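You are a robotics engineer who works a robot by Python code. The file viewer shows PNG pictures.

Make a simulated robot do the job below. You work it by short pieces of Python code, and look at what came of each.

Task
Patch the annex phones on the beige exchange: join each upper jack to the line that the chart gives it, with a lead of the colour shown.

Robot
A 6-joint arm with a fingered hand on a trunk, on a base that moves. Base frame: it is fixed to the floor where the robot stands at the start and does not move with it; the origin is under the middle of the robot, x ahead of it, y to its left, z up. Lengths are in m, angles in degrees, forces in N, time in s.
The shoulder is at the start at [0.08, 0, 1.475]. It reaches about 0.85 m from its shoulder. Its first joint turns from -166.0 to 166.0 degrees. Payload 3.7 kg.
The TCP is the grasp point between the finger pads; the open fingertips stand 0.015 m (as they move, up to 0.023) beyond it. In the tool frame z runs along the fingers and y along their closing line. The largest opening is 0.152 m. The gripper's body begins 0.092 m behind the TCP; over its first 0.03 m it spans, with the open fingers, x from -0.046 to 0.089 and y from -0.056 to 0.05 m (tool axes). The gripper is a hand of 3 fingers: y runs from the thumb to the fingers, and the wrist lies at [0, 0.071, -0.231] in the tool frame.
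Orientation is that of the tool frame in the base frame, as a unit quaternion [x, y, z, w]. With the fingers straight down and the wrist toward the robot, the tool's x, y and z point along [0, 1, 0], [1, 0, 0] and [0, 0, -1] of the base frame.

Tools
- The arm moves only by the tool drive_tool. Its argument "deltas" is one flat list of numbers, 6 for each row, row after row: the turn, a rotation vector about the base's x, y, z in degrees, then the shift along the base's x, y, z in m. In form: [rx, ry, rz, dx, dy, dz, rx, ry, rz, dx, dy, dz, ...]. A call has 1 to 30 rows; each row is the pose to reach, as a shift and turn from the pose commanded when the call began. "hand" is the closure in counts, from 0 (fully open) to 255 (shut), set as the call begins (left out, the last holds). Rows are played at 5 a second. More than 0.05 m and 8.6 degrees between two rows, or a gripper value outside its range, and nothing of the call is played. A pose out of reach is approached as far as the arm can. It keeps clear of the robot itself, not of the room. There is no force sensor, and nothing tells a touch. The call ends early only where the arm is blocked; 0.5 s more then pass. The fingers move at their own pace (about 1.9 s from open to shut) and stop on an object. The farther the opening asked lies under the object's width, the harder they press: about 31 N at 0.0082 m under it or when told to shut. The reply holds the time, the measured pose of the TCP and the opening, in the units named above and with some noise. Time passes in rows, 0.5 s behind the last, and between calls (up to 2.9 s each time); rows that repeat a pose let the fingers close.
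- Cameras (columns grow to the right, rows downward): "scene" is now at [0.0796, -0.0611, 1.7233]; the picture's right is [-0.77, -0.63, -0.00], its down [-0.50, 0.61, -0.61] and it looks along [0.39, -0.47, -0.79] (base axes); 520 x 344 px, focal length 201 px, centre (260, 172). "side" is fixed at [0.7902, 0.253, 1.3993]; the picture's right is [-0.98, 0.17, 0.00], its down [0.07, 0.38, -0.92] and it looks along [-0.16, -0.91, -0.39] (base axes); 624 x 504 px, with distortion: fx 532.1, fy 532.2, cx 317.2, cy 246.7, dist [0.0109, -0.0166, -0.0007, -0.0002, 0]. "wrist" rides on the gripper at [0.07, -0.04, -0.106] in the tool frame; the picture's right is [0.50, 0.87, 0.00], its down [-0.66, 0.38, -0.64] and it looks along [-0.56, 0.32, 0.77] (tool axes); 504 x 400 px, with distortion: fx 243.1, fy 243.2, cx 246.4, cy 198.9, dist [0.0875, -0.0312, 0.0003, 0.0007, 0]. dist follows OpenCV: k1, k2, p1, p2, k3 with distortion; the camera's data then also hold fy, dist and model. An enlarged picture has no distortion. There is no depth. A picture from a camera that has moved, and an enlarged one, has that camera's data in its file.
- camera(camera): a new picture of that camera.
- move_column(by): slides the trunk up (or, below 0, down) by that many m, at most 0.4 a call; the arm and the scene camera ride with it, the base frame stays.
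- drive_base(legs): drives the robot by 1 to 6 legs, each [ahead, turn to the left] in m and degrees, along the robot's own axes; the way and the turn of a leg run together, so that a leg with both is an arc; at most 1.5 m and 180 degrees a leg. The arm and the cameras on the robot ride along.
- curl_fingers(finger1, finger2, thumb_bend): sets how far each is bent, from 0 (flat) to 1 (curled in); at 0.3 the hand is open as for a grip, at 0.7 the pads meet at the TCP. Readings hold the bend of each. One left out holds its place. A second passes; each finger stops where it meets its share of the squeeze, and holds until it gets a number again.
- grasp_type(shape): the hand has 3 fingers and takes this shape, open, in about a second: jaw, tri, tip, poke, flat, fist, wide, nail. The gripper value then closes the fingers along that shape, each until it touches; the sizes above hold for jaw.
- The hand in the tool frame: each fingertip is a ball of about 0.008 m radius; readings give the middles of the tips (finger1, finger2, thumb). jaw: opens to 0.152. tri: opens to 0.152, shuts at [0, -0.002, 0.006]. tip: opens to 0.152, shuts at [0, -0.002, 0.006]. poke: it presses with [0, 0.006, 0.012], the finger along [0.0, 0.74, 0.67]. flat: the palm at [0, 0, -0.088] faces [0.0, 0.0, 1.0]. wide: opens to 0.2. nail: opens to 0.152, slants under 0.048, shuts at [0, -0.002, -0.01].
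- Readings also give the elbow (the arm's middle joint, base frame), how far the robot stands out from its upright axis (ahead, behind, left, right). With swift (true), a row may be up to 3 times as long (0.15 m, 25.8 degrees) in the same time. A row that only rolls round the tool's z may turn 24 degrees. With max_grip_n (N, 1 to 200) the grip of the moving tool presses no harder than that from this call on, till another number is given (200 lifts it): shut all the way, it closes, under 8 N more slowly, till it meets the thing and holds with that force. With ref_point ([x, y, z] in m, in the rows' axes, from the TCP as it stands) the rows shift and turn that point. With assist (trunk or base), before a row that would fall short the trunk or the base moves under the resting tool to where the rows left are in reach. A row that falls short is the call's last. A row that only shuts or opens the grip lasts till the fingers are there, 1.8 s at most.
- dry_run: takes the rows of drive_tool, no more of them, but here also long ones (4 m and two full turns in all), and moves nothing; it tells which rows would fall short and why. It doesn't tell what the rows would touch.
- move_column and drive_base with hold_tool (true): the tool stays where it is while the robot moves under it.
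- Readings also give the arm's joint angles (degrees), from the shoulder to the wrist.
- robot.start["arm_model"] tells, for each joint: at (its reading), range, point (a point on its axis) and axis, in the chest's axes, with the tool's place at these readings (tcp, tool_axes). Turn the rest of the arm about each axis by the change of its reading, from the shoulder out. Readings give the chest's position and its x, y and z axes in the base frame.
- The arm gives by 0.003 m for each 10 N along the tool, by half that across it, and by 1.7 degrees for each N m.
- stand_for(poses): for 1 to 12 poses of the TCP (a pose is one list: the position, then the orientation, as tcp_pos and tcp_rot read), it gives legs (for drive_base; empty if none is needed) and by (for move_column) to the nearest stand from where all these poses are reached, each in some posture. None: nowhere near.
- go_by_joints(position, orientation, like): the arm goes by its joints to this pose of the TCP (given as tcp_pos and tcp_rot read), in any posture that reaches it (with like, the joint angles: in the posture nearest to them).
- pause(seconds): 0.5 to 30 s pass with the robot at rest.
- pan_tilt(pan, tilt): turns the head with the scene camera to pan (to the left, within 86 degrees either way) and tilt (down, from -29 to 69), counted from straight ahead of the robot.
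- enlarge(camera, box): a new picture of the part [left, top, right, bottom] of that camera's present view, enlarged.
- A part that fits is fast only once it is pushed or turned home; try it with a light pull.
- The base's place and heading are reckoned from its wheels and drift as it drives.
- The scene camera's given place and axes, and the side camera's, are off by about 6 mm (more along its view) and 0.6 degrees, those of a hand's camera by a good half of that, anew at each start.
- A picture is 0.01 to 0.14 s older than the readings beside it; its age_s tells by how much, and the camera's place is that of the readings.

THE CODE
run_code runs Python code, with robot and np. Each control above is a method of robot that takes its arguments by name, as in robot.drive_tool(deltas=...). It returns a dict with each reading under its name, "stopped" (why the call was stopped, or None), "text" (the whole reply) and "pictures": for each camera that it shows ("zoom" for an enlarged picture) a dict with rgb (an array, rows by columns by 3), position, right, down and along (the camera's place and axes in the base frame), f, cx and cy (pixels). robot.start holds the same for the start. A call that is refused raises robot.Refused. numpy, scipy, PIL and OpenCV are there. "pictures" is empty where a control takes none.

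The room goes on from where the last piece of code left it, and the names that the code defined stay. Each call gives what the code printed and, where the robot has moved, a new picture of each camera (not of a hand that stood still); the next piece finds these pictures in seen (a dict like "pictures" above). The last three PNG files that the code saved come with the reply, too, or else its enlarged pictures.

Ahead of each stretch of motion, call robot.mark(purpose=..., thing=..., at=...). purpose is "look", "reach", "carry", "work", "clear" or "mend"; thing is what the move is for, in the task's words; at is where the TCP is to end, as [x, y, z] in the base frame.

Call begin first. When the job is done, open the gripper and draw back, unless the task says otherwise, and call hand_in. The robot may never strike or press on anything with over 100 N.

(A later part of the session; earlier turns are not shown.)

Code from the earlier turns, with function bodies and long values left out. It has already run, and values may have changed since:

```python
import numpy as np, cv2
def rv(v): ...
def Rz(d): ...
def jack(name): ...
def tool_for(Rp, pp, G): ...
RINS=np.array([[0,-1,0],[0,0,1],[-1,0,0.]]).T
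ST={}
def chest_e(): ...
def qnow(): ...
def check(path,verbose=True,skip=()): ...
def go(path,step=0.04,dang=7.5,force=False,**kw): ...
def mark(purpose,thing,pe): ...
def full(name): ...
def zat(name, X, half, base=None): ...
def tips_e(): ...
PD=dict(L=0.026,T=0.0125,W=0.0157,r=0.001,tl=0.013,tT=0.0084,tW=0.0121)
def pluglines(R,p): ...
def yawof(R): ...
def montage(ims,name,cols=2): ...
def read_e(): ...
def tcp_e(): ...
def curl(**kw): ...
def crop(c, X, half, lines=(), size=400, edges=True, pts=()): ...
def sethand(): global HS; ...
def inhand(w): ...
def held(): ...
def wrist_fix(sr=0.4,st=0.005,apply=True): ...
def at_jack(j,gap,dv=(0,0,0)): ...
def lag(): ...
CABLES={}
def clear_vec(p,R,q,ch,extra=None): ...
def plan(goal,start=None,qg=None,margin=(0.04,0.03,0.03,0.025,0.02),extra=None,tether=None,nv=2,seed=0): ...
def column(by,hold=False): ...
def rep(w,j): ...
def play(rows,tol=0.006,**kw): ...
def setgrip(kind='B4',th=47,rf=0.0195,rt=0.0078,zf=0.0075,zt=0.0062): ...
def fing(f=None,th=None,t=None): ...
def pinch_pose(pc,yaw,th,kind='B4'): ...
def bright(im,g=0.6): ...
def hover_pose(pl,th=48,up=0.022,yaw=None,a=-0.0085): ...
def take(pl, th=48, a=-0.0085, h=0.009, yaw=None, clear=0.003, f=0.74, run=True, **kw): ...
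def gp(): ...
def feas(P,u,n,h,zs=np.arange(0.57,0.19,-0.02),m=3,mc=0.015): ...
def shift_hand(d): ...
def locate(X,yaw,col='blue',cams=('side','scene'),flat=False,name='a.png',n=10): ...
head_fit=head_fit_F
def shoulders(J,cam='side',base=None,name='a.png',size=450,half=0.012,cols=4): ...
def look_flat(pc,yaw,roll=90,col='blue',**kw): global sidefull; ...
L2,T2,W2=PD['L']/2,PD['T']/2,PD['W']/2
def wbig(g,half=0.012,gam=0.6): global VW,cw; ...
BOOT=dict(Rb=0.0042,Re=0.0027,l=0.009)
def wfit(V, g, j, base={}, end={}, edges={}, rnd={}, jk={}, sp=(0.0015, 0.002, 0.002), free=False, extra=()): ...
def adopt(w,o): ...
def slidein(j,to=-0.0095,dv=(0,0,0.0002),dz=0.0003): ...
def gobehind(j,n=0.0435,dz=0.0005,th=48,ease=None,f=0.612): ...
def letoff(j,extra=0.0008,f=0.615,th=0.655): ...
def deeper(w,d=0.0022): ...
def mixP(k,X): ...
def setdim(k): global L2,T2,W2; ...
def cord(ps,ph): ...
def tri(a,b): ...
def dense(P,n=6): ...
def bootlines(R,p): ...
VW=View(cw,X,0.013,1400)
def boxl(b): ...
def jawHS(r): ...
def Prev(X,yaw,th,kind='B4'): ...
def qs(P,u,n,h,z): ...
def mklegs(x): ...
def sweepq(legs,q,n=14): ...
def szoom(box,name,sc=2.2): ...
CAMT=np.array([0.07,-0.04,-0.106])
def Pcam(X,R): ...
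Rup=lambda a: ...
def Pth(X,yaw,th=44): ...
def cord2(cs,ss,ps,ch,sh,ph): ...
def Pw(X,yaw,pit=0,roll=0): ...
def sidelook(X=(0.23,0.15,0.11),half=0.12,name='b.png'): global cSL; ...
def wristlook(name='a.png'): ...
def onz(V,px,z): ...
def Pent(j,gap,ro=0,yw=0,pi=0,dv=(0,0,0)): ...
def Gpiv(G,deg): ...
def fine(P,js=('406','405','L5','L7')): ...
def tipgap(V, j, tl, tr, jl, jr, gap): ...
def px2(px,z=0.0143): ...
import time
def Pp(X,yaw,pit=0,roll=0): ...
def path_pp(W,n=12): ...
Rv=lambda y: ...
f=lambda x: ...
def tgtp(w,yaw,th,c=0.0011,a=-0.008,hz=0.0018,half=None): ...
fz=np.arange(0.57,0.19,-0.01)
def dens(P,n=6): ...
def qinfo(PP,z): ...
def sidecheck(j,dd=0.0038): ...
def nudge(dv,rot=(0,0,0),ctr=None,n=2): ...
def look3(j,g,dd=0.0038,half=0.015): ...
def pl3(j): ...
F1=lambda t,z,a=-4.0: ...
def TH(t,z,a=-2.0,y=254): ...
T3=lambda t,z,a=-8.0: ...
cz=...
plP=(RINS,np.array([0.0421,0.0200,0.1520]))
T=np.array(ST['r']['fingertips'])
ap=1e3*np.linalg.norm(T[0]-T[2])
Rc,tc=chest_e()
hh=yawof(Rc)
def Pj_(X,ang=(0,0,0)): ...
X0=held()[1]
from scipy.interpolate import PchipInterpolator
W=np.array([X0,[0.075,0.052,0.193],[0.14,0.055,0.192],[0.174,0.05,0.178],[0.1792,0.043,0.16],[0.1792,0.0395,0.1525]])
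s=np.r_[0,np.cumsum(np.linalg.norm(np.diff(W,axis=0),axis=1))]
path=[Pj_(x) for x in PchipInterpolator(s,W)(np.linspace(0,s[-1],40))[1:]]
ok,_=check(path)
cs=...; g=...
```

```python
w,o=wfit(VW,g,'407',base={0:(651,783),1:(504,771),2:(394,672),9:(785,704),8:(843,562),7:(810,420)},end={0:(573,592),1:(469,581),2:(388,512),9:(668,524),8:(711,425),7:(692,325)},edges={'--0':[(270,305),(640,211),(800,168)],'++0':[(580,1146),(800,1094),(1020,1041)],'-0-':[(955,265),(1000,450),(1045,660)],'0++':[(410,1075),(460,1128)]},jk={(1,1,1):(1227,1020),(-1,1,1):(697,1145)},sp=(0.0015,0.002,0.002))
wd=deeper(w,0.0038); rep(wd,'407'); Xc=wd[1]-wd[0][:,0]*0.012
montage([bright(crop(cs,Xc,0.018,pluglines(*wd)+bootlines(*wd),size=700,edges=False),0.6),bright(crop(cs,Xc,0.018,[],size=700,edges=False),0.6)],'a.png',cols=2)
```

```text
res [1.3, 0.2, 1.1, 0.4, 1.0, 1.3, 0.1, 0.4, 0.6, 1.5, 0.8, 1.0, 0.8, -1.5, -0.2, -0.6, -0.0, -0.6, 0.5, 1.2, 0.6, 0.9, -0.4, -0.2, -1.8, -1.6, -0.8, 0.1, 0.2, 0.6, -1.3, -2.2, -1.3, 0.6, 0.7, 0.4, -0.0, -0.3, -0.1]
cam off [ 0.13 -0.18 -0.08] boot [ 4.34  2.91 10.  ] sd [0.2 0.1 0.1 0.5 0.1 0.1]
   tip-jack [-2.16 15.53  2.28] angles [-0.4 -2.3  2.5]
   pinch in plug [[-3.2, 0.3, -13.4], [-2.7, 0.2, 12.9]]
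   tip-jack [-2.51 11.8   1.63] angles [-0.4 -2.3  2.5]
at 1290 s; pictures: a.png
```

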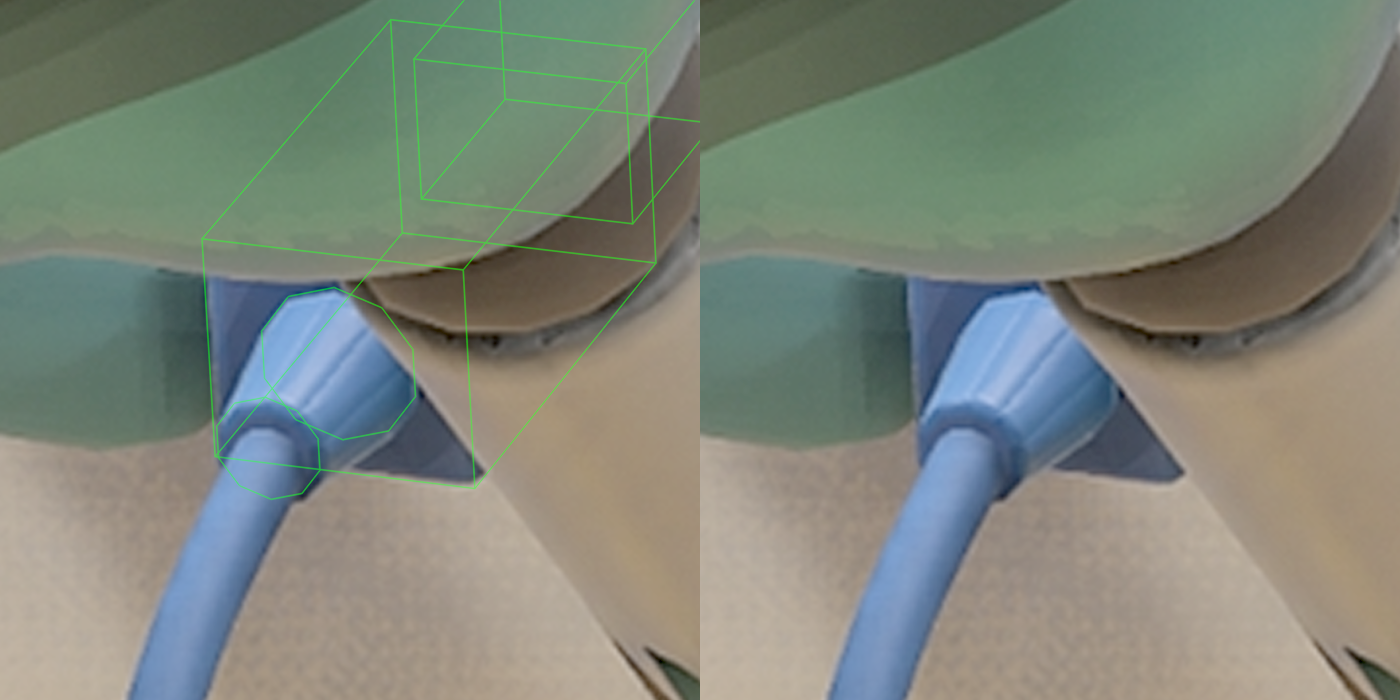

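```python
adopt(wd,o); P=at_jack('407',0.0022,dv=(0,0,0.0002)); print(fine(P,('406','408')),fine(at_jack('407',-0.007),('406','408')))
go([P],step=0.006,dang=2.5); lag(); wrist_fix(sr=0.3,st=0.003); rep(held(),'407')
mark('work',ST['what']+' into jack 407',at_jack('407',-0.007)[0]); okk=slidein('407',to=-0.0088); print(okk); g=sidecheck('407')
```

```text
406 15.7/10.6 408 18.1/10.6 406 9.8/10.2 408 13.0/7.1
ok qmin [   4.   28.   91.  -26. -102.  -44.] qmax [   4.   28.   91.  -26. -102.  -44.] end [   4.   28.   91.  -26. -102.  -44.] jump 4.1 {'table': 145, 'exch': 12, 'chart': 187, 'plugs': 10}
lag mm [-0.5  1.5  0.2] rot [0.4 0.  0.1] tips [[0.0181, 0.01, 0.0084], [-0.0145, 0.0078, 0.0069], [-0.0005, -0.0085, 0.0076]]
face: n 13 inl 13 med 0.13 rot [ 0.1   0.07 -0.02] shift mm [-0.14  1.59  0.12]
   tip-jack [-0.22  3.84  0.06] angles [-0.1 -0.  -0.1]
lag mm [ 0.4 -0.3  0.5] rot [ 0.1 -0.   0.2] tips [[0.0181, 0.01, 0.0084], [-0.0145, 0.0078, 0.0069], [-0.0005, -0.0085, 0.0076]]
held back mm -0.2
lag mm [0.5 1.3 1. ] rot [0.4 0.  0.1] tips [[0.0181, 0.01, 0.0084], [-0.0145, 0.0078, 0.0069], [-0.0005, -0.0085, 0.0076]]
True
face: n 13 inl 13 med 0.14 rot [0.1  0.01 0.02] shift mm [0.42 0.59 0.14]
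   tip-jack [ 0.46 -6.85  0.35] angles [-0.1 -0.  -0.2]
actual-cmd [ 0.45  1.93 -0.09]
face: n 37 inl 37 med 0.17 rot [-0.05 -0.08  0.08] shift mm [-0.79  5.04  2.33]
at 1293 s; pictures: scene, wrist, side, a.png
```

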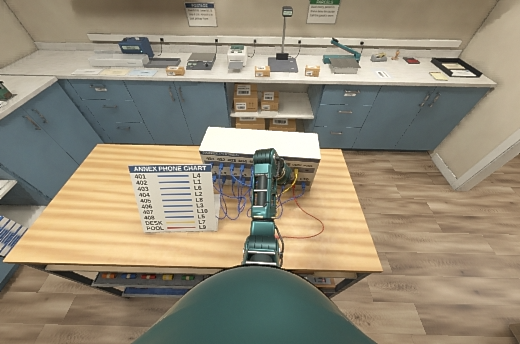

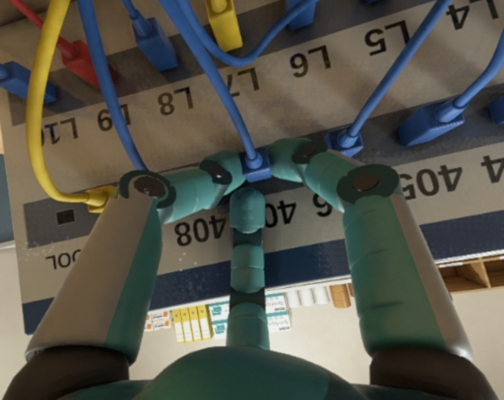

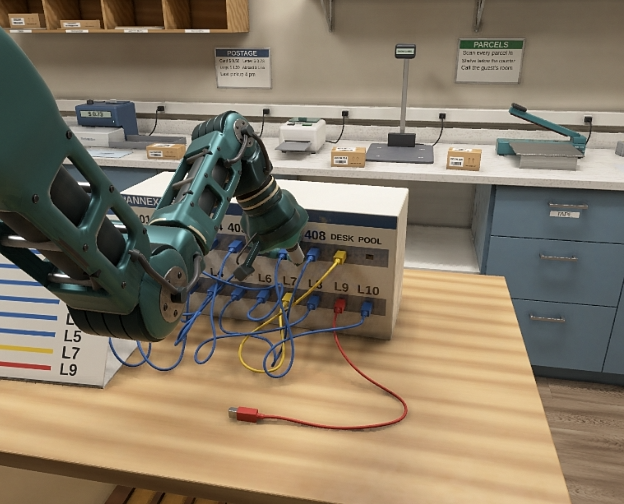

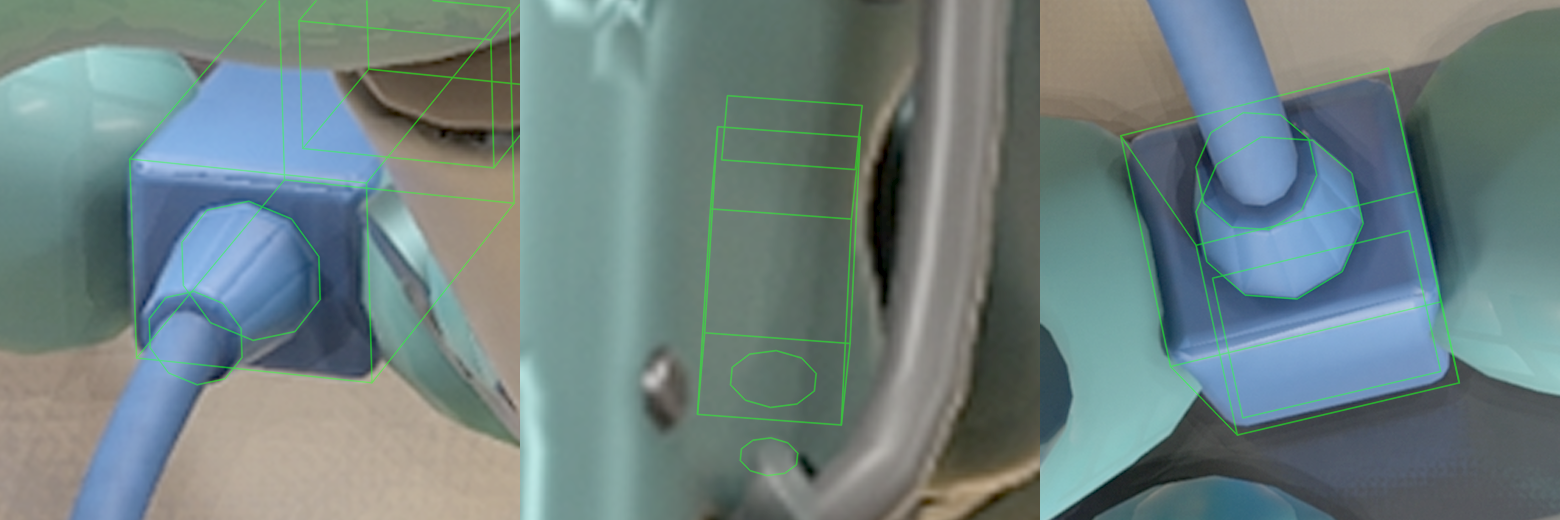

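```python
gobehind('407',n=0.044,dz=-0.0003,f=0.607); wrist_fix(sr=0.3,st=0.003); p,R=tcp_e(); print('gp',((p+R@gp()-jack('407'))*1e3).round(1),fine((p,R),('406','408')))
wj=(RINS,jack('407')+[0,L2+PD['tl']-0.0067,0]); look3('407',wj)
```

```text
face: n 11 inl 11 med 0.13 rot [ 0.01 -0.05 -0.02] shift mm [0.48 0.56 0.01]
roll 15 turn 3.9 gp now [-4.4 25.9  3.4]
ok qmin [   4.   24.   91.  -26. -102.  -45.] qmax [   4.   28.   95.  -25. -100.  -44.] end [   4.   24.   95.  -25. -100.  -45.] jump 2.8 {'table': 138, 'exch': 11, 'chart': 180, 'plugs': 6}
lag mm [-0.2 -0.7 -0.4] rot [-0.   0.3  0. ] tips [[0.0233, 0.0127, 0.0074], [-0.0146, 0.0074, 0.0075], [-0.0002, -0.0155, 0.0057]]
face: n 11 inl 11 med 0.21 rot [-0.05  0.17  0.03] shift mm [-0.21 -0.44  0.3 ]
gp [ 1.  43.3 -0. ] 406 16.2/6.9 408 23.9/12.8
at 1296 s; pictures: scene, wrist, side, a.png
```

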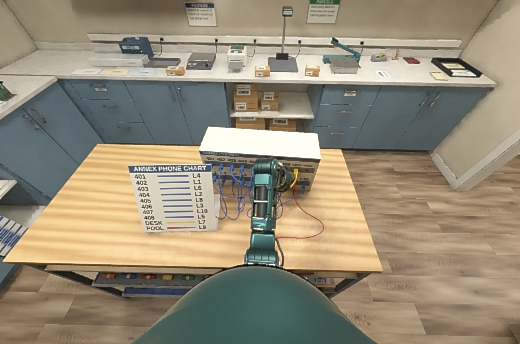

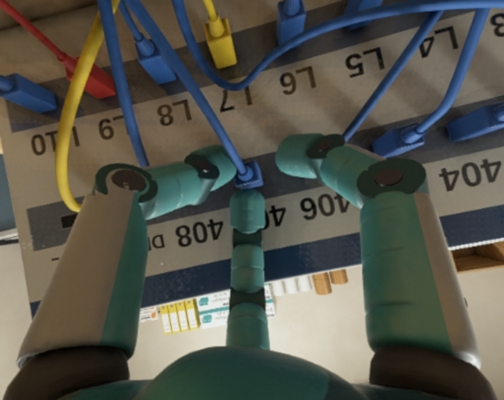

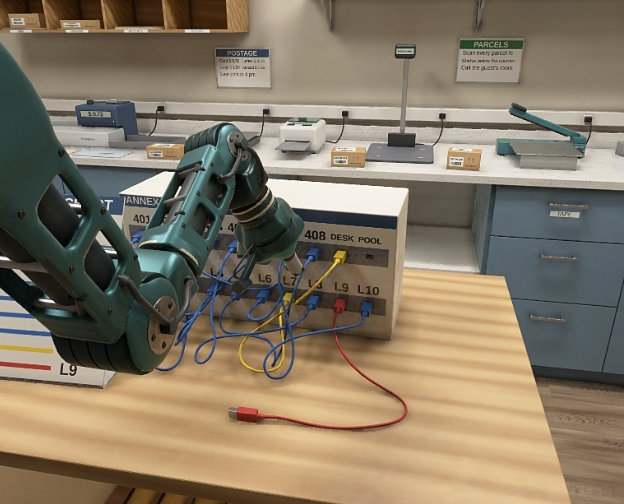

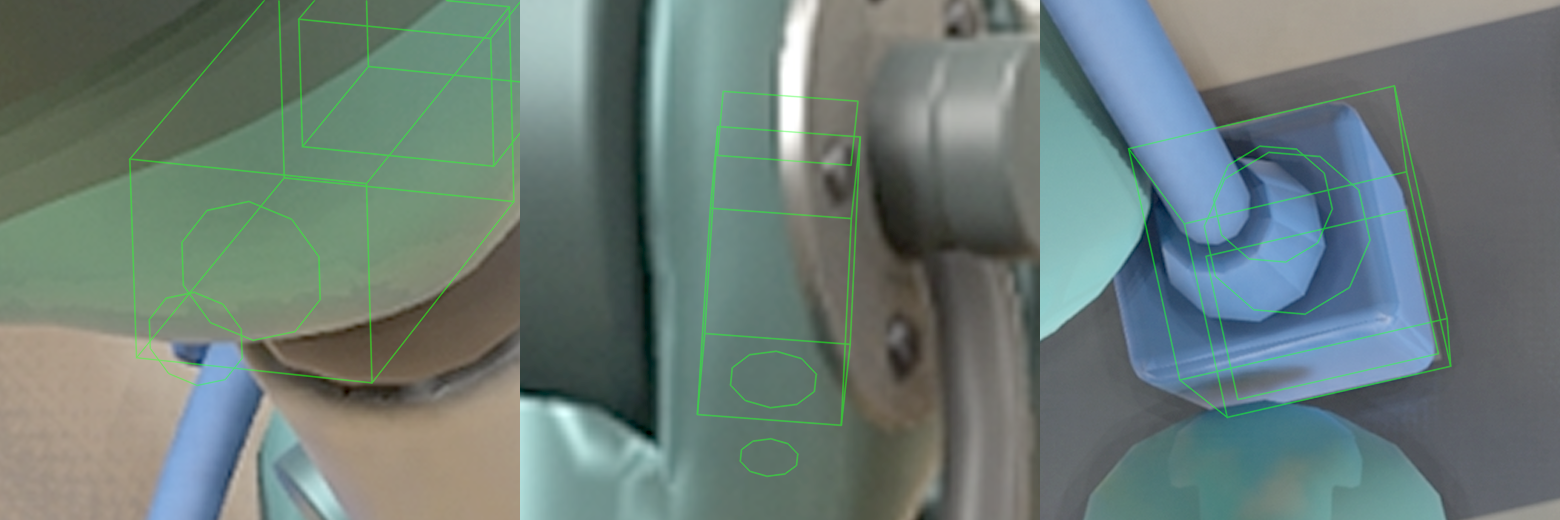

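```python
def presstop(j,du=-0.001,n=0.0263,dz=0.0007):
    fing(f=0.74,th=0.70); lag(); p,R=tcp_e(); e=jack(j)+[du,n,dz]-(p+R@gp())
    rows=[(p+e*[0.4,0.3,0.5],R),(p+e*[0.7,0.6,1],R),(p+e*[1,0.85,1],R),(p+e,R)]
    if not check(rows)[0]: raise RuntimeError('press out of range')
    play(rows,tol=0.014); lag()
presstop('407',du=-0.0003); pl3('407')
```

```text
lag mm [ 0.1  0.1 -0. ] rot [ 0.   0.1 -0. ] tips [[0.0087, 0.0053, 0.0053], [-0.0146, 0.0074, 0.0075], [0.0009, -0.01, 0.0069]]
ok qmin [  4.  25.  91. -25. -99. -45.] qmax [  4.  27.  94. -25. -98. -45.] end [  4.  27.  91. -25. -98. -45.] jump 1.3 {'table': 142, 'exch': 3, 'chart': 189, 'plugs': 8}
lag mm [ 2.5 10.1 -0.9] rot [ 0.7 -0.1  0.2] tips [[0.0087, 0.0053, 0.0053], [-0.0146, 0.0074, 0.0075], [0.0009, -0.01, 0.0069]]
face: n 11 inl 11 med 0.25 rot [-0.07  0.   -0.  ] shift mm [-1.32 -0.85  0.59]
gp-jack [ 0.9 35.7  0.6] cmd [-0.3 26.3  0.7]
at 1298 s; pictures: scene, wrist, side, a.png
```

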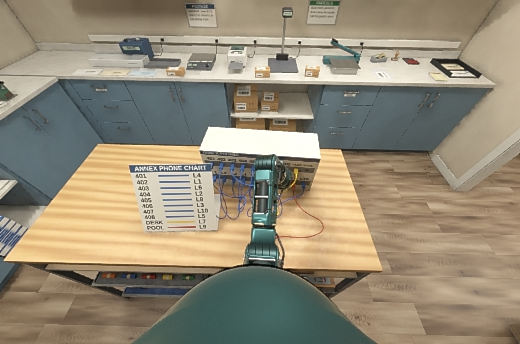

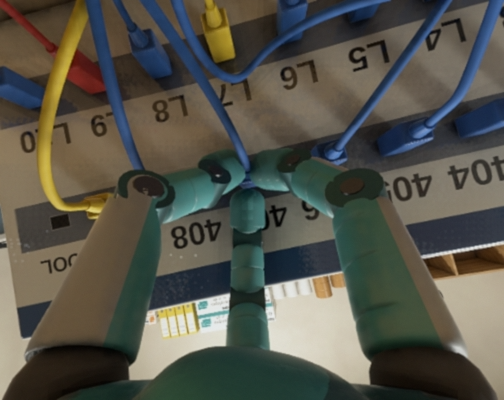

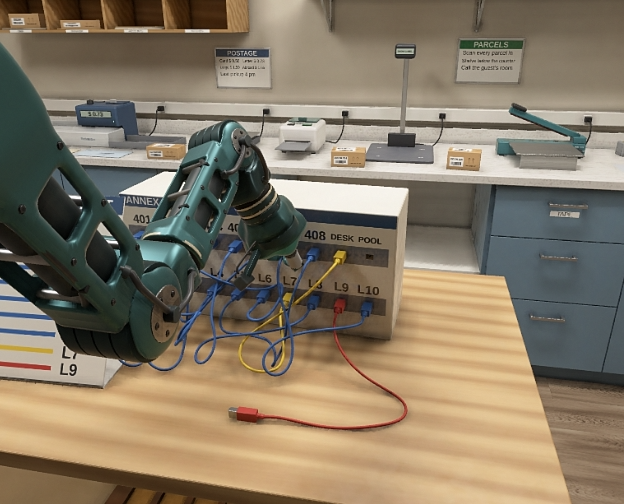

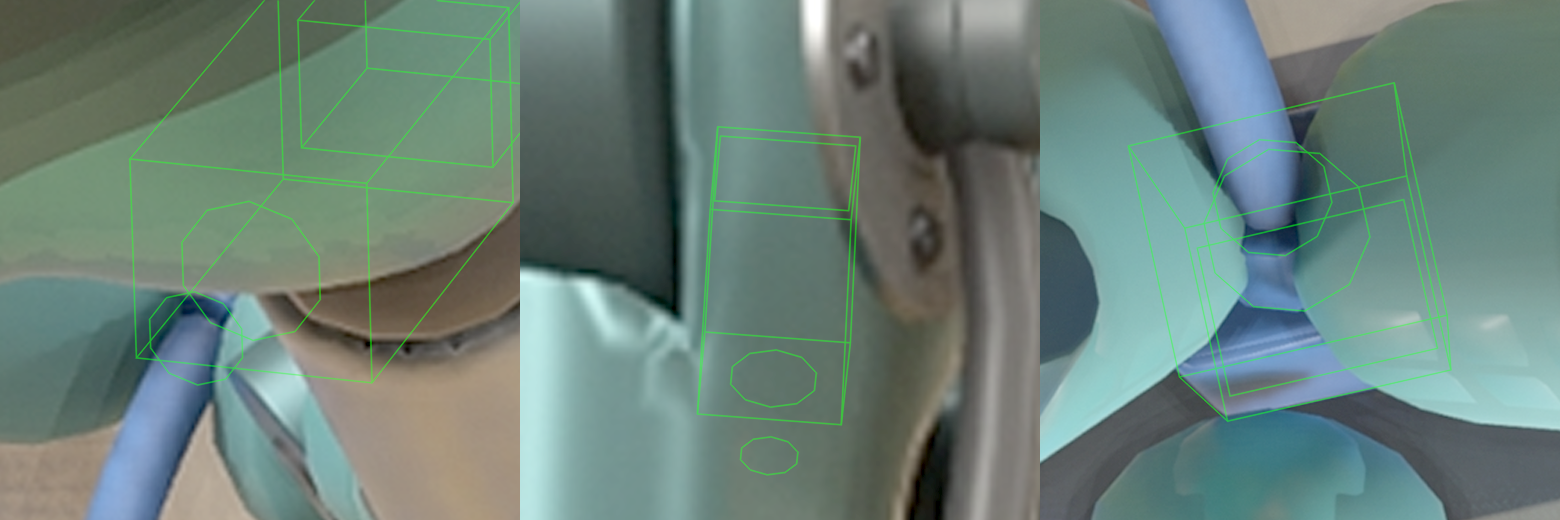

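```python
letoff('407',f=0.607,th=0.665)
p,R=tcp_e(); rows=[(p+[0,0.004,0.012],R),(p+[0,0.008,0.028],R),(p+[-0.004,0.012,0.045],R),(p+[-0.025,0.018,0.055],R),(p+[-0.06,0.022,0.058],R),(p+[-0.10,0.025,0.058],R),(p+[-0.125,0.026,0.058],R)]; ok,_=check(rows)
if ok: play(rows); lag()
b,fh=head_fit(); hb=b.moved(*fh); sidefull=full('side')
J=['407','L10','L5','408','406','L8','DESK','L9']
shoulders(J,'side',sidefull,name='a.png',size=380); shoulders(J,'scene',hb,name='b.png',size=380)
```

```text
lag mm [1.  0.6 0.6] rot [0.1 0.  0.2] tips [[0.0087, 0.0053, 0.0053], [-0.0146, 0.0074, 0.0075], [0.0009, -0.01, 0.0069]]
ok qmin [   4.   25.   96.  -25. -109.  -63.] qmax [  21.   28.  105.  -18. -101.  -46.] end [  21.   28.  102.  -18. -104.  -63.] jump 5.6 {'table': 151, 'exch': 17, 'chart': 178, 'plugs': 2}
lag mm [-0.7 -2.  -0.4] rot [0.1 0.  0. ] tips [[0.0241, 0.0144, 0.0062], [-0.0146, 0.0074, 0.0075], [0.0, -0.0158, 0.0062]]
face: n 54 inl 54 med 0.15 rot [-0.05 -0.1   0.09] shift mm [-1.35  4.88  1.88]
at 1302 s; pictures: scene, wrist, side, a.png, b.png
```

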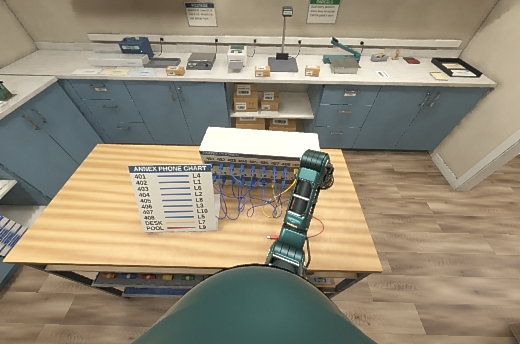

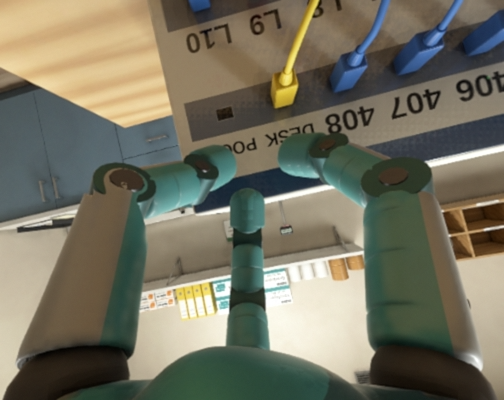

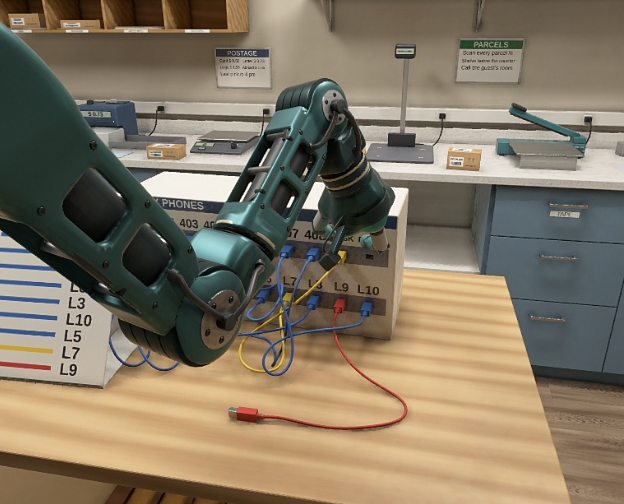

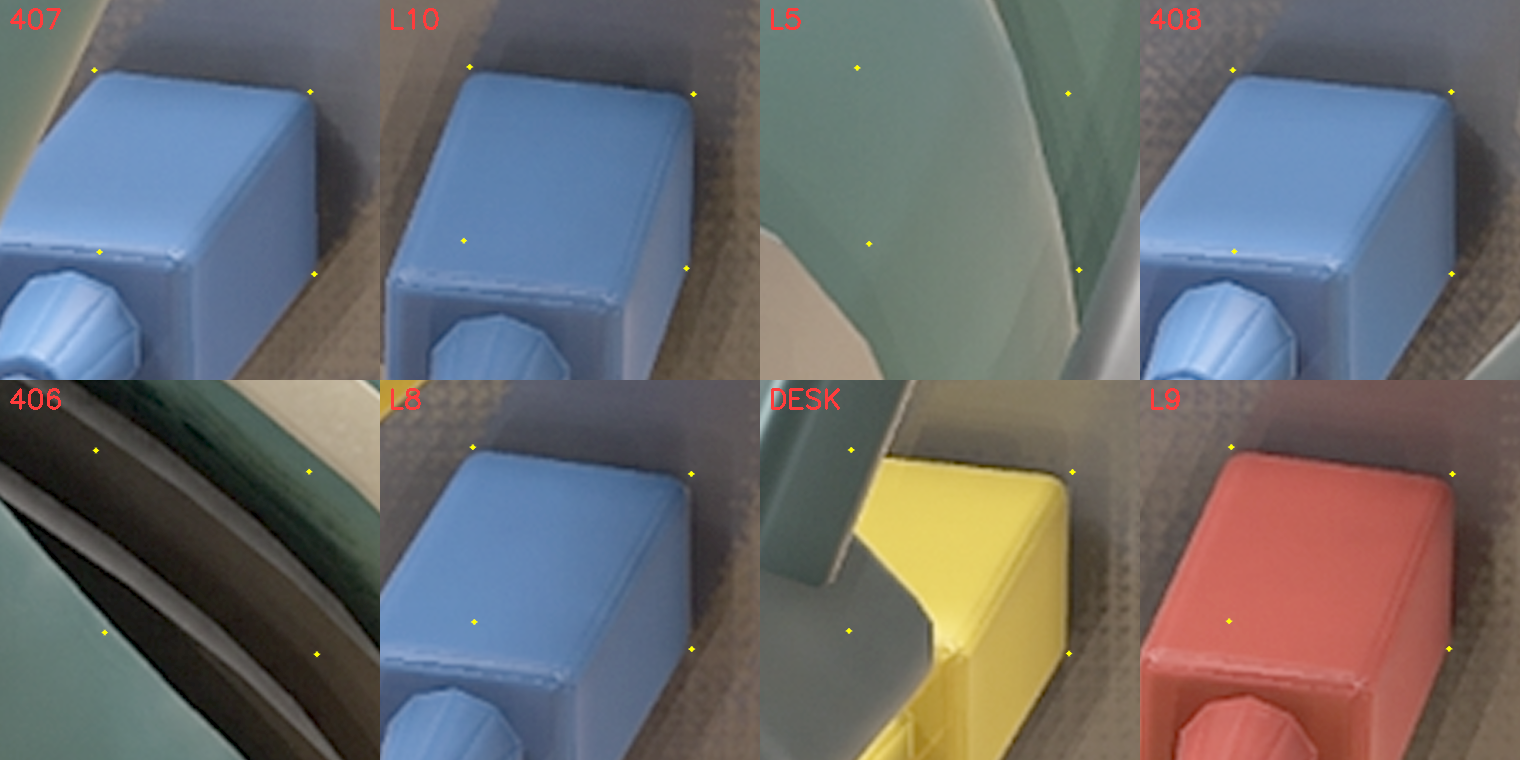

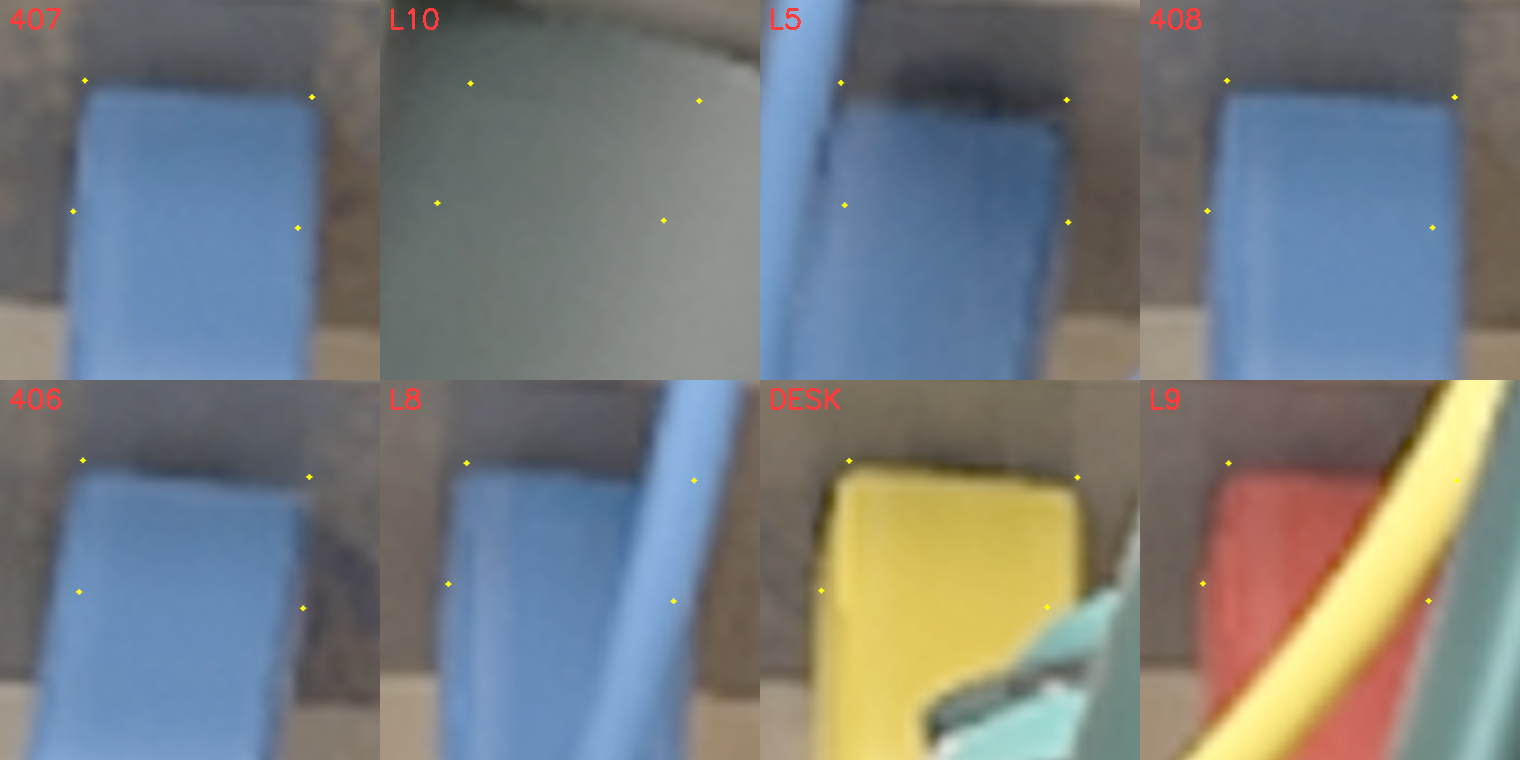

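```python
setdim(1.035); ST['what']='red lead POOL-L9'; Rc,tc=chest_e(); hh=yawof(Rc)
wR=locate(np.array([0.163,0.246,0.007]),3,col='red',cams=('side',),name='a.png',n=8); yR=yawof(wR[0])
for th in (48,52):
    for y in (yR-8,yR-3):
        Pk=pinch_pose(wR[1]*[1,1,0]+Rz(yR)@[-0.008,0,0.0105],y,th); print(th,round(y),feas(Pk,tc[0],tc[1],hh,fz),feas((Pk[0]+[0,0,0.028],Pk[1]),tc[0],tc[1],hh,fz),(clear_vec(*Pk,None,chest_e())*1e3).round(),'cam',(Pk[0]+Pk[1]@np.array(CAMT)).round(3))
print(tc,qnow().round())
sidelook((0.15,0.12,0.06),0.15)
```

```text
score 72.4 med 0.79 [0.164  0.2466 0.007 ] yaw 4.5 tilt [-0.4 -0.8 -0. ] off [[-0.0, -0.0, 0.1]]
48 -3 38-57 41-57 [ -2. 193. 222. 161.  16.] cam [0.024 0.261 0.032]
48 2 39-57 41-57 [ -2. 189. 221. 155.  15.] cam [0.023 0.25  0.032]
52 -3 38-57 40-57 [ -3. 193. 223. 162.   7.] cam [0.023 0.261 0.023]
52 2 38-57 41-57 [ -3. 189. 222. 155.   6.] cam [0.022 0.25  0.023]
[0.1915 0.6829 0.5518] [  22.   28.  102.  -18. -104.  -63.]
at 1302 s; pictures: a.png, b.png
```

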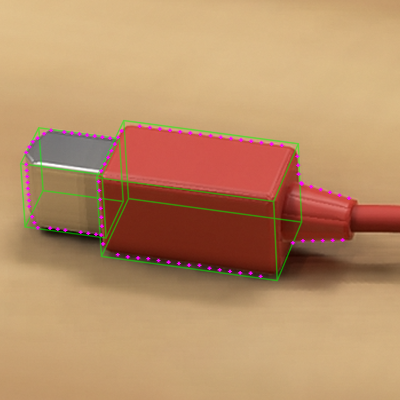

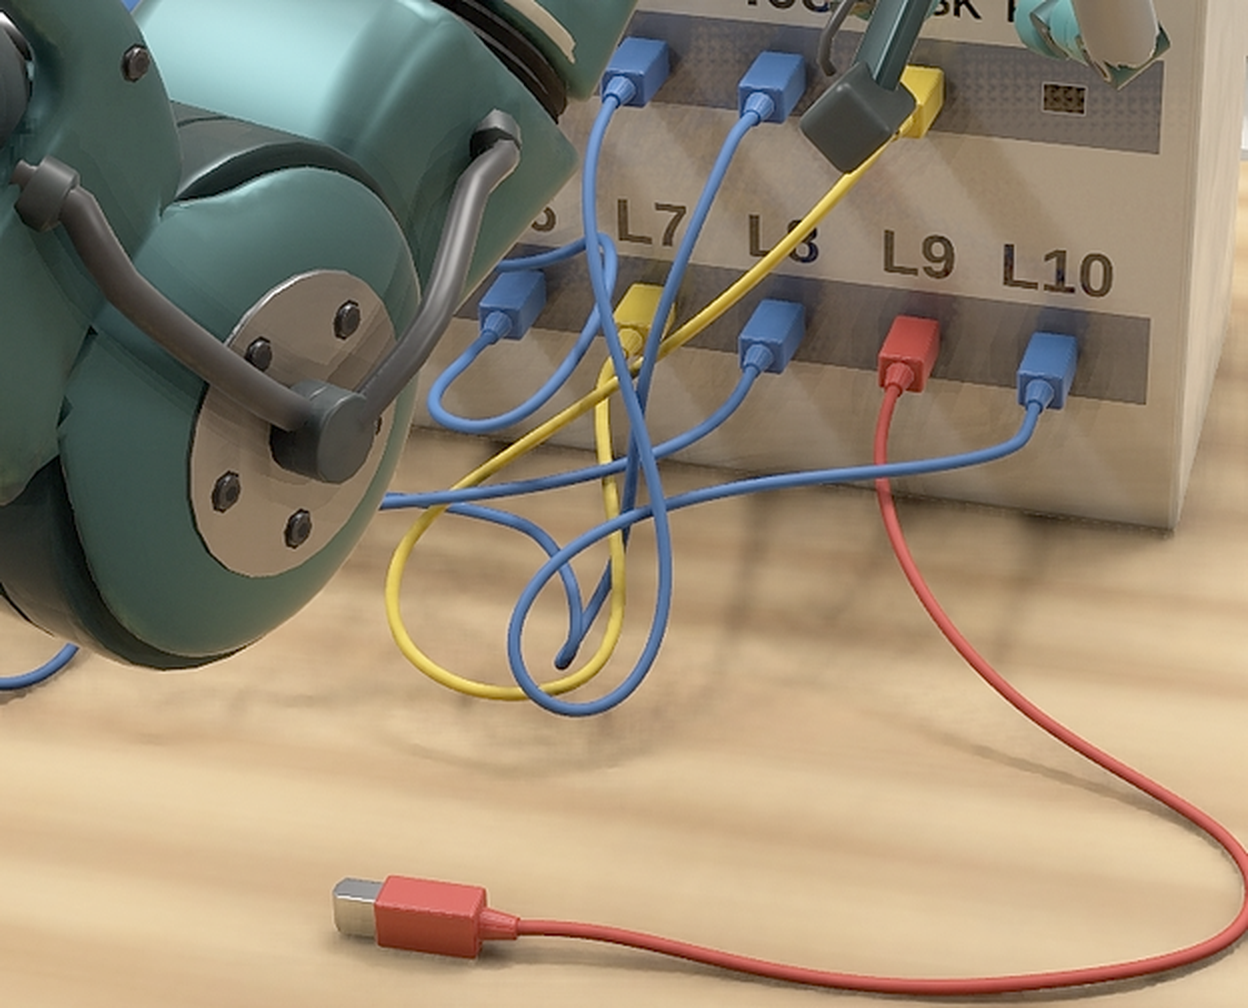

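```python
CABLES['H']=dens([[0.042,0.04,0.0625],[0.05,0.07,0.06],[0.1,0.09,0.05],[0.16,0.12,0.045],[0.165,0.16,0.035],[0.135,0.17,0.03],[0.125,0.15,0.06],[0.15,0.11,0.11],[0.175,0.06,0.148]])
setgrip('B4',49); yH=yR+2; Ph=hover_pose((Rz(yR),wR[1]),th=49,up=0.030,yaw=yH)
path=plan(Ph); ok,_=check(path)
if ok:
    mark('reach',ST['what'],Ph[0]-[0,0,0.027]); curl(finger1=0.605,finger2=0.668,thumb_bend=0.695); sethand(); go(path); lag()
    w,off=look_flat(wR[1],yR,roll=0,col='red')
```

```text
plan len 0.26 clear(table,exch,chart,plugs,cables) [ 24.  39. 227.  41.  24.] mid [ 54.  62. 245.  41.  24.] tcp lo [0.05 0.06 0.05] hi [0.15 0.24 0.22]
ok qmin [  22.   17.   81.  -18. -104. -161.] qmax [ 35.  28. 102.  30. -87. -65.] end [  35.   17.   81.   30.  -87. -161.] jump 1.5 {'table': 24, 'exch': 41, 'chart': 227, 'plugs': 41}
ok qmin [  22.   17.   81.  -18. -104. -160.] qmax [ 35.  28. 102.  30. -87. -65.] end [  35.   17.   81.   30.  -87. -160.] jump 1.5 {'table': 28, 'exch': 41, 'chart': 227, 'plugs': 41}
lag mm [ 0.5  1.8 -0.9] rot [-0.1 -0.1  0. ] tips [[0.0241, 0.0144, 0.0062], [-0.0146, 0.0074, 0.0075], [-0.0003, -0.01, 0.0055]]
score 73.5 [0.1645 0.2458 0.0063] yaw 3.3 tilt [-0.1 -0.5 -0. ] off [[0.1, 0.0, 0.0], [-3.7, -1.2, 0.8]]
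tips (a,t,z) [[-20.4, 17.9, 37.5], [-1.3, -12.8, 52.9], [-17.2, -16.5, 37.3]]
at 1306 s; pictures: scene, wrist, side, a.png
```

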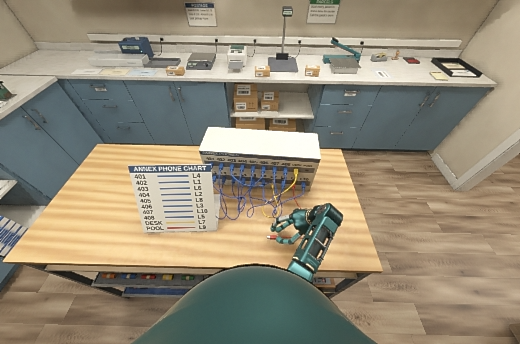

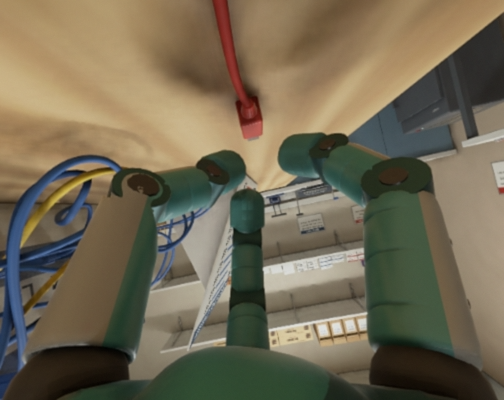

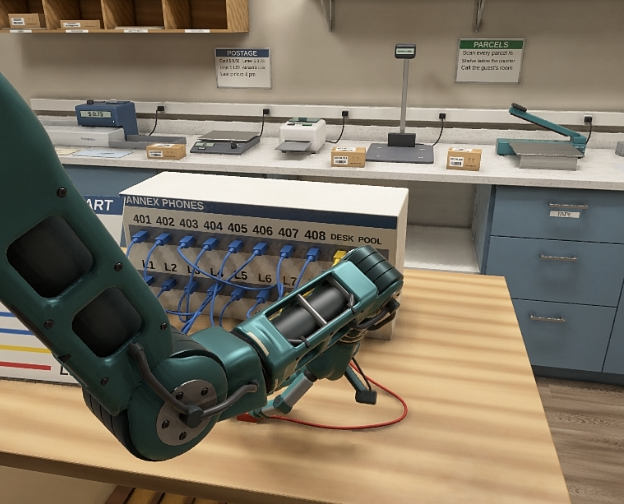

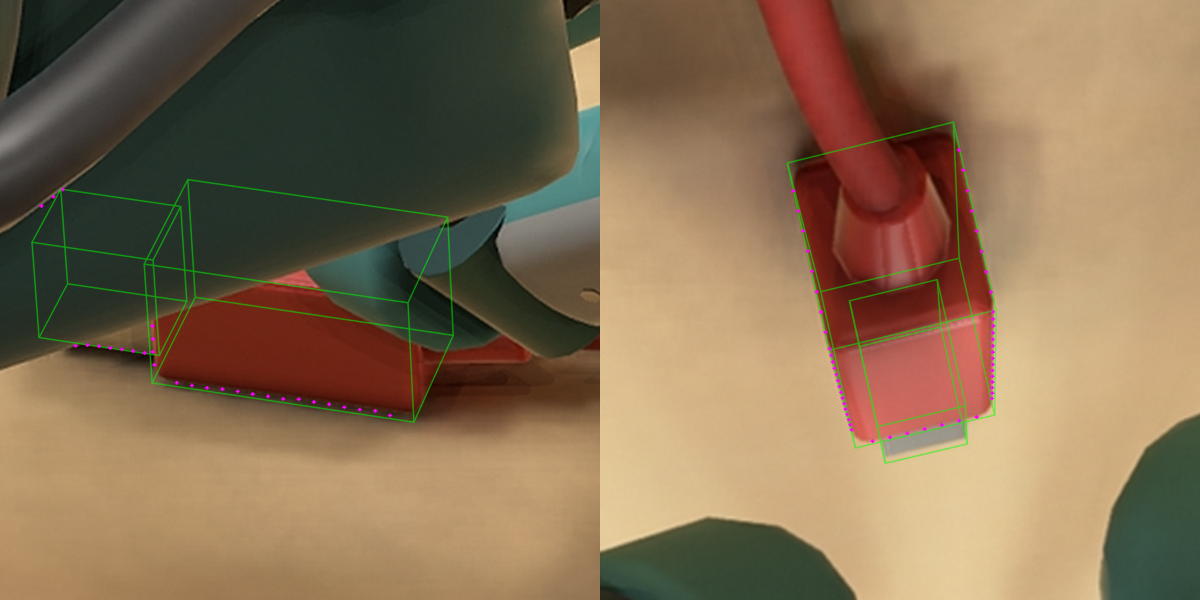

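```python
shift_hand(off); wR=w; Rq=Rz(yawof(w[0])); yH=yawof(w[0])+2.5; Ry=pinch_pose([0,0,0],yH,49)[1]; b3=w[1]*[1,1,0]; th_=np.array(ST['r']['fingertips'][2])
T3=lambda t,z,a=-8.3:(b3+Rq@np.array([a,t,z])*1e-3-Ry@th_,Ry)
rows=[T3(-17,31,-12),T3(-17,21),T3(-17,13),T3(-16.3,10.7),T3(-14.4,10.5)]
ok,_=check(rows)
if ok:
    play(rows); lag(); fing(f=0.74,th=0.695); T=np.array(ST['r']['fingertips']); ap=1e3*np.linalg.norm(T[0]-T[2]); print(ST['r']['bend'],T.tolist(),round(ap,1))
    mid=tips_e()[[0,2]].mean(0); pc=b3+[0,0,PD['W']/2]; inhand((Rz(yH-3),pc+Rq[:,1]*((mid-pc)@Rq[:,1])))
    if 23.3<ap<25.6:
        mark('carry',ST['what']+' to jack POOL',at_jack('POOL',0.002)[0])
        p,R=tcp_e(); play([(p+[-0.001,0,0.012],R),(p+[-0.004,0,0.035],R)]); lag()
        g=held(); cw=zat('wrist',g[1],0.03); ST['lastE']=[]; montage([crop(cw,g[1],0.02,pluglines(*g)+bootlines(*g),size=600)],'a.png')
        Rc,tc=chest_e(); D=tc[2]-0.40; Pg=Pent('POOL',0.013,0,-1,0); print(qinfo(Pg,0.40),qinfo(Pent('POOL',-0.0075,0,-1,0),0.40))
        CABLES.pop('R',None); path=plan((Pg[0]+[0,0,D],Pg[1]),margin=(0.05,0.03,0.03,0.03,0.03)); X=np.array([P[0]+P[1]@ST['G'][1] for P in path]); print(X[::8].round(3).tolist()); print([round(yawof(P[1]@ST['G'][0])) for P in path[::8]]); print('tether',np.linalg.norm(X-jack('L9'),axis=1).max())
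```

```text
ok qmin [  34.   15.   77.   29.  -86. -162.] qmax [  34.   16.   81.   30.  -82. -160.] end [  34.   15.   77.   30.  -82. -162.] jump 2.0 {'table': 2, 'exch': 179, 'chart': 220, 'plugs': 145}
lag mm [ 0.2 -2.6  1.1] rot [-0.  -0.   0.2] tips [[0.0241, 0.0144, 0.0062], [-0.0146, 0.0074, 0.0075], [-0.0003, -0.01, 0.0055]]
[0.65, 0.65, 0.69] [[0.0141, 0.0075, 0.0076], [-0.0146, 0.0074, 0.0075], [0.0003, -0.011, 0.0074]] 23.1
at 1309 s; pictures: scene, wrist, side
```

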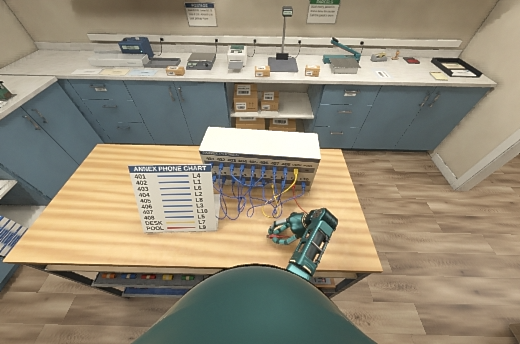

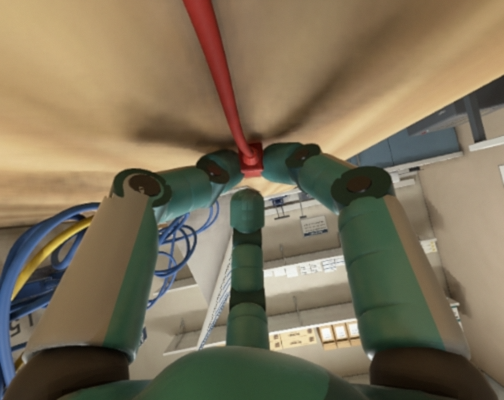

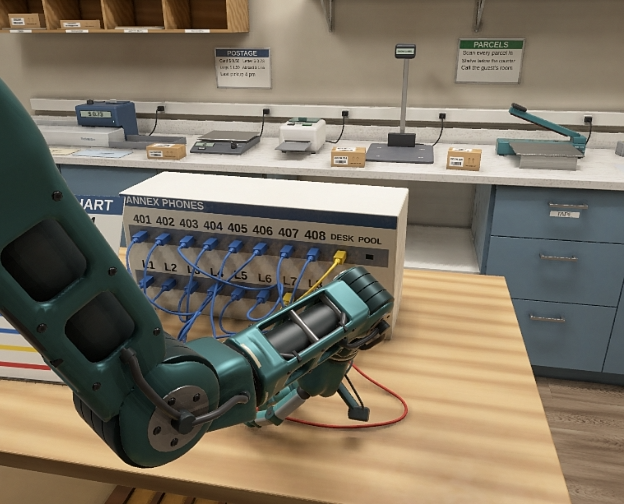

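```python
g=held(); cw=zat('wrist',g[1],0.03); b,fh=head_fit(); cz=zat('scene',g[1],0.03,b).moved(*fh); ST['lastE']=[]
montage([bright(crop(cw,g[1],0.017,pluglines(*g)+bootlines(*g),size=700),0.7),bright(crop(cz,g[1],0.03,pluglines(*g)+bootlines(*g),size=700,pts=tips_e()),0.7)],'a.png'); print(((tips_e()-g[1])@g[0]*1e3).round(1))
```

```text
Traceback (most recent call last):
  File "code879", line 1, in <module>
    g=held(); cw=zat('wrist',g[1],0.03); b,fh=head_fit(); cz=zat('scene',g[1],0.03,b).moved(*fh); ST['lastE']=[]
                                                             ~~~~~~~~~~~~~~~~~~~~~~~~~~~~~~^^^^^
TypeError: Cam.moved() argument after * must be an iterable, not NoneType
at 1309 s; pictures: 5704_zoom.png, 5705_zoom.png, 5706_zoom.png
```

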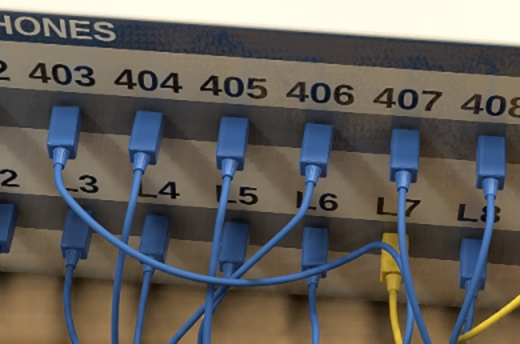

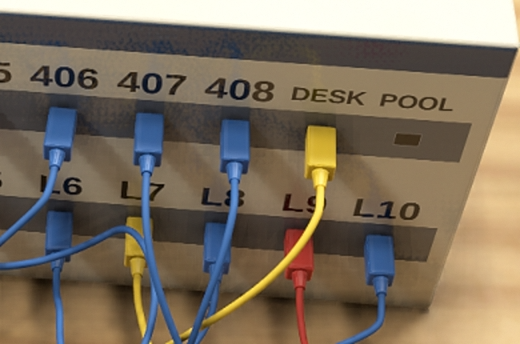

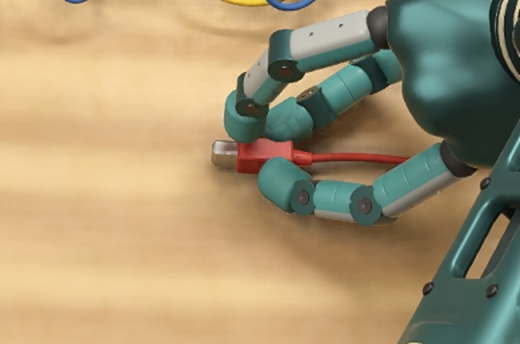

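```python
mark('carry',ST['what']+' to jack POOL',at_jack('POOL',0.002)[0])
p,R=tcp_e(); play([(p+[-0.001,0,0.012],R),(p+[-0.004,0,0.035],R)]); lag(); shift_hand(-off)
g=held(); cw=zat('wrist',g[1],0.03); ST['lastE']=[]; montage([bright(crop(cw,g[1],0.018,pluglines(*g)+bootlines(*g),size=700),0.7)],'a.png')
Rc,tc=chest_e(); D=tc[2]-0.40; Pg=Pent('POOL',0.014,0,-1,0); print(qinfo(Pg,0.40),qinfo(Pent('POOL',-0.0075,0,-1,0),0.40))
CABLES.pop('R',None); path=plan((Pg[0]+[0,0,D],Pg[1]),margin=(0.05,0.03,0.03,0.03,0.03)); X=np.array([P[0]+P[1]@ST['G'][1] for P in path]); print(X[::8].round(3).tolist()); print([round(yawof(P[1]@ST['G'][0])) for P in path[::8]]); print('tether',np.linalg.norm(X-jack('L9'),axis=1).max()); check(path)
```

```text
lag mm [ 1.9 -0.5  0.2] rot [-0.1  0.   0. ] tips [[0.0141, 0.0075, 0.0076], [-0.0146, 0.0074, 0.0075], [-0.0003, -0.0109, 0.0063]]
[([46, 47, 48, 66, -110, -47], 106)] [([45, 52, 36, 65, -106, -52], 106)]
plan len 0.34 clear(table,exch,chart,plugs,cables) [ 35.  60. 223.  78.  31.] mid [ 64.  62. 247.  78.  34.] tcp lo [0.03 0.05 0.05] hi [0.16 0.24 0.3 ]
[[0.164, 0.241, 0.045], [0.155, 0.217, 0.075], [0.142, 0.192, 0.107], [0.128, 0.168, 0.139], [0.114, 0.145, 0.171], [0.099, 0.121, 0.201], [0.084, 0.097, 0.231], [0.067, 0.073, 0.261], [0.05, 0.05, 0.291]]
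[1, -12, -25, -39, -53, -66, -76, -84, -89]
tether 0.2533363912187369
ok qmin [  35.   16.   48.   30. -110. -157.] qmax [ 46.  47.  84.  66. -89. -47.] end [  46.   47.   48.   66. -110.  -47.] jump 1.8 {'table': 38, 'exch': 60, 'chart': 224, 'plugs': 78}
at 1310 s; pictures: scene, wrist, side, a.png
```

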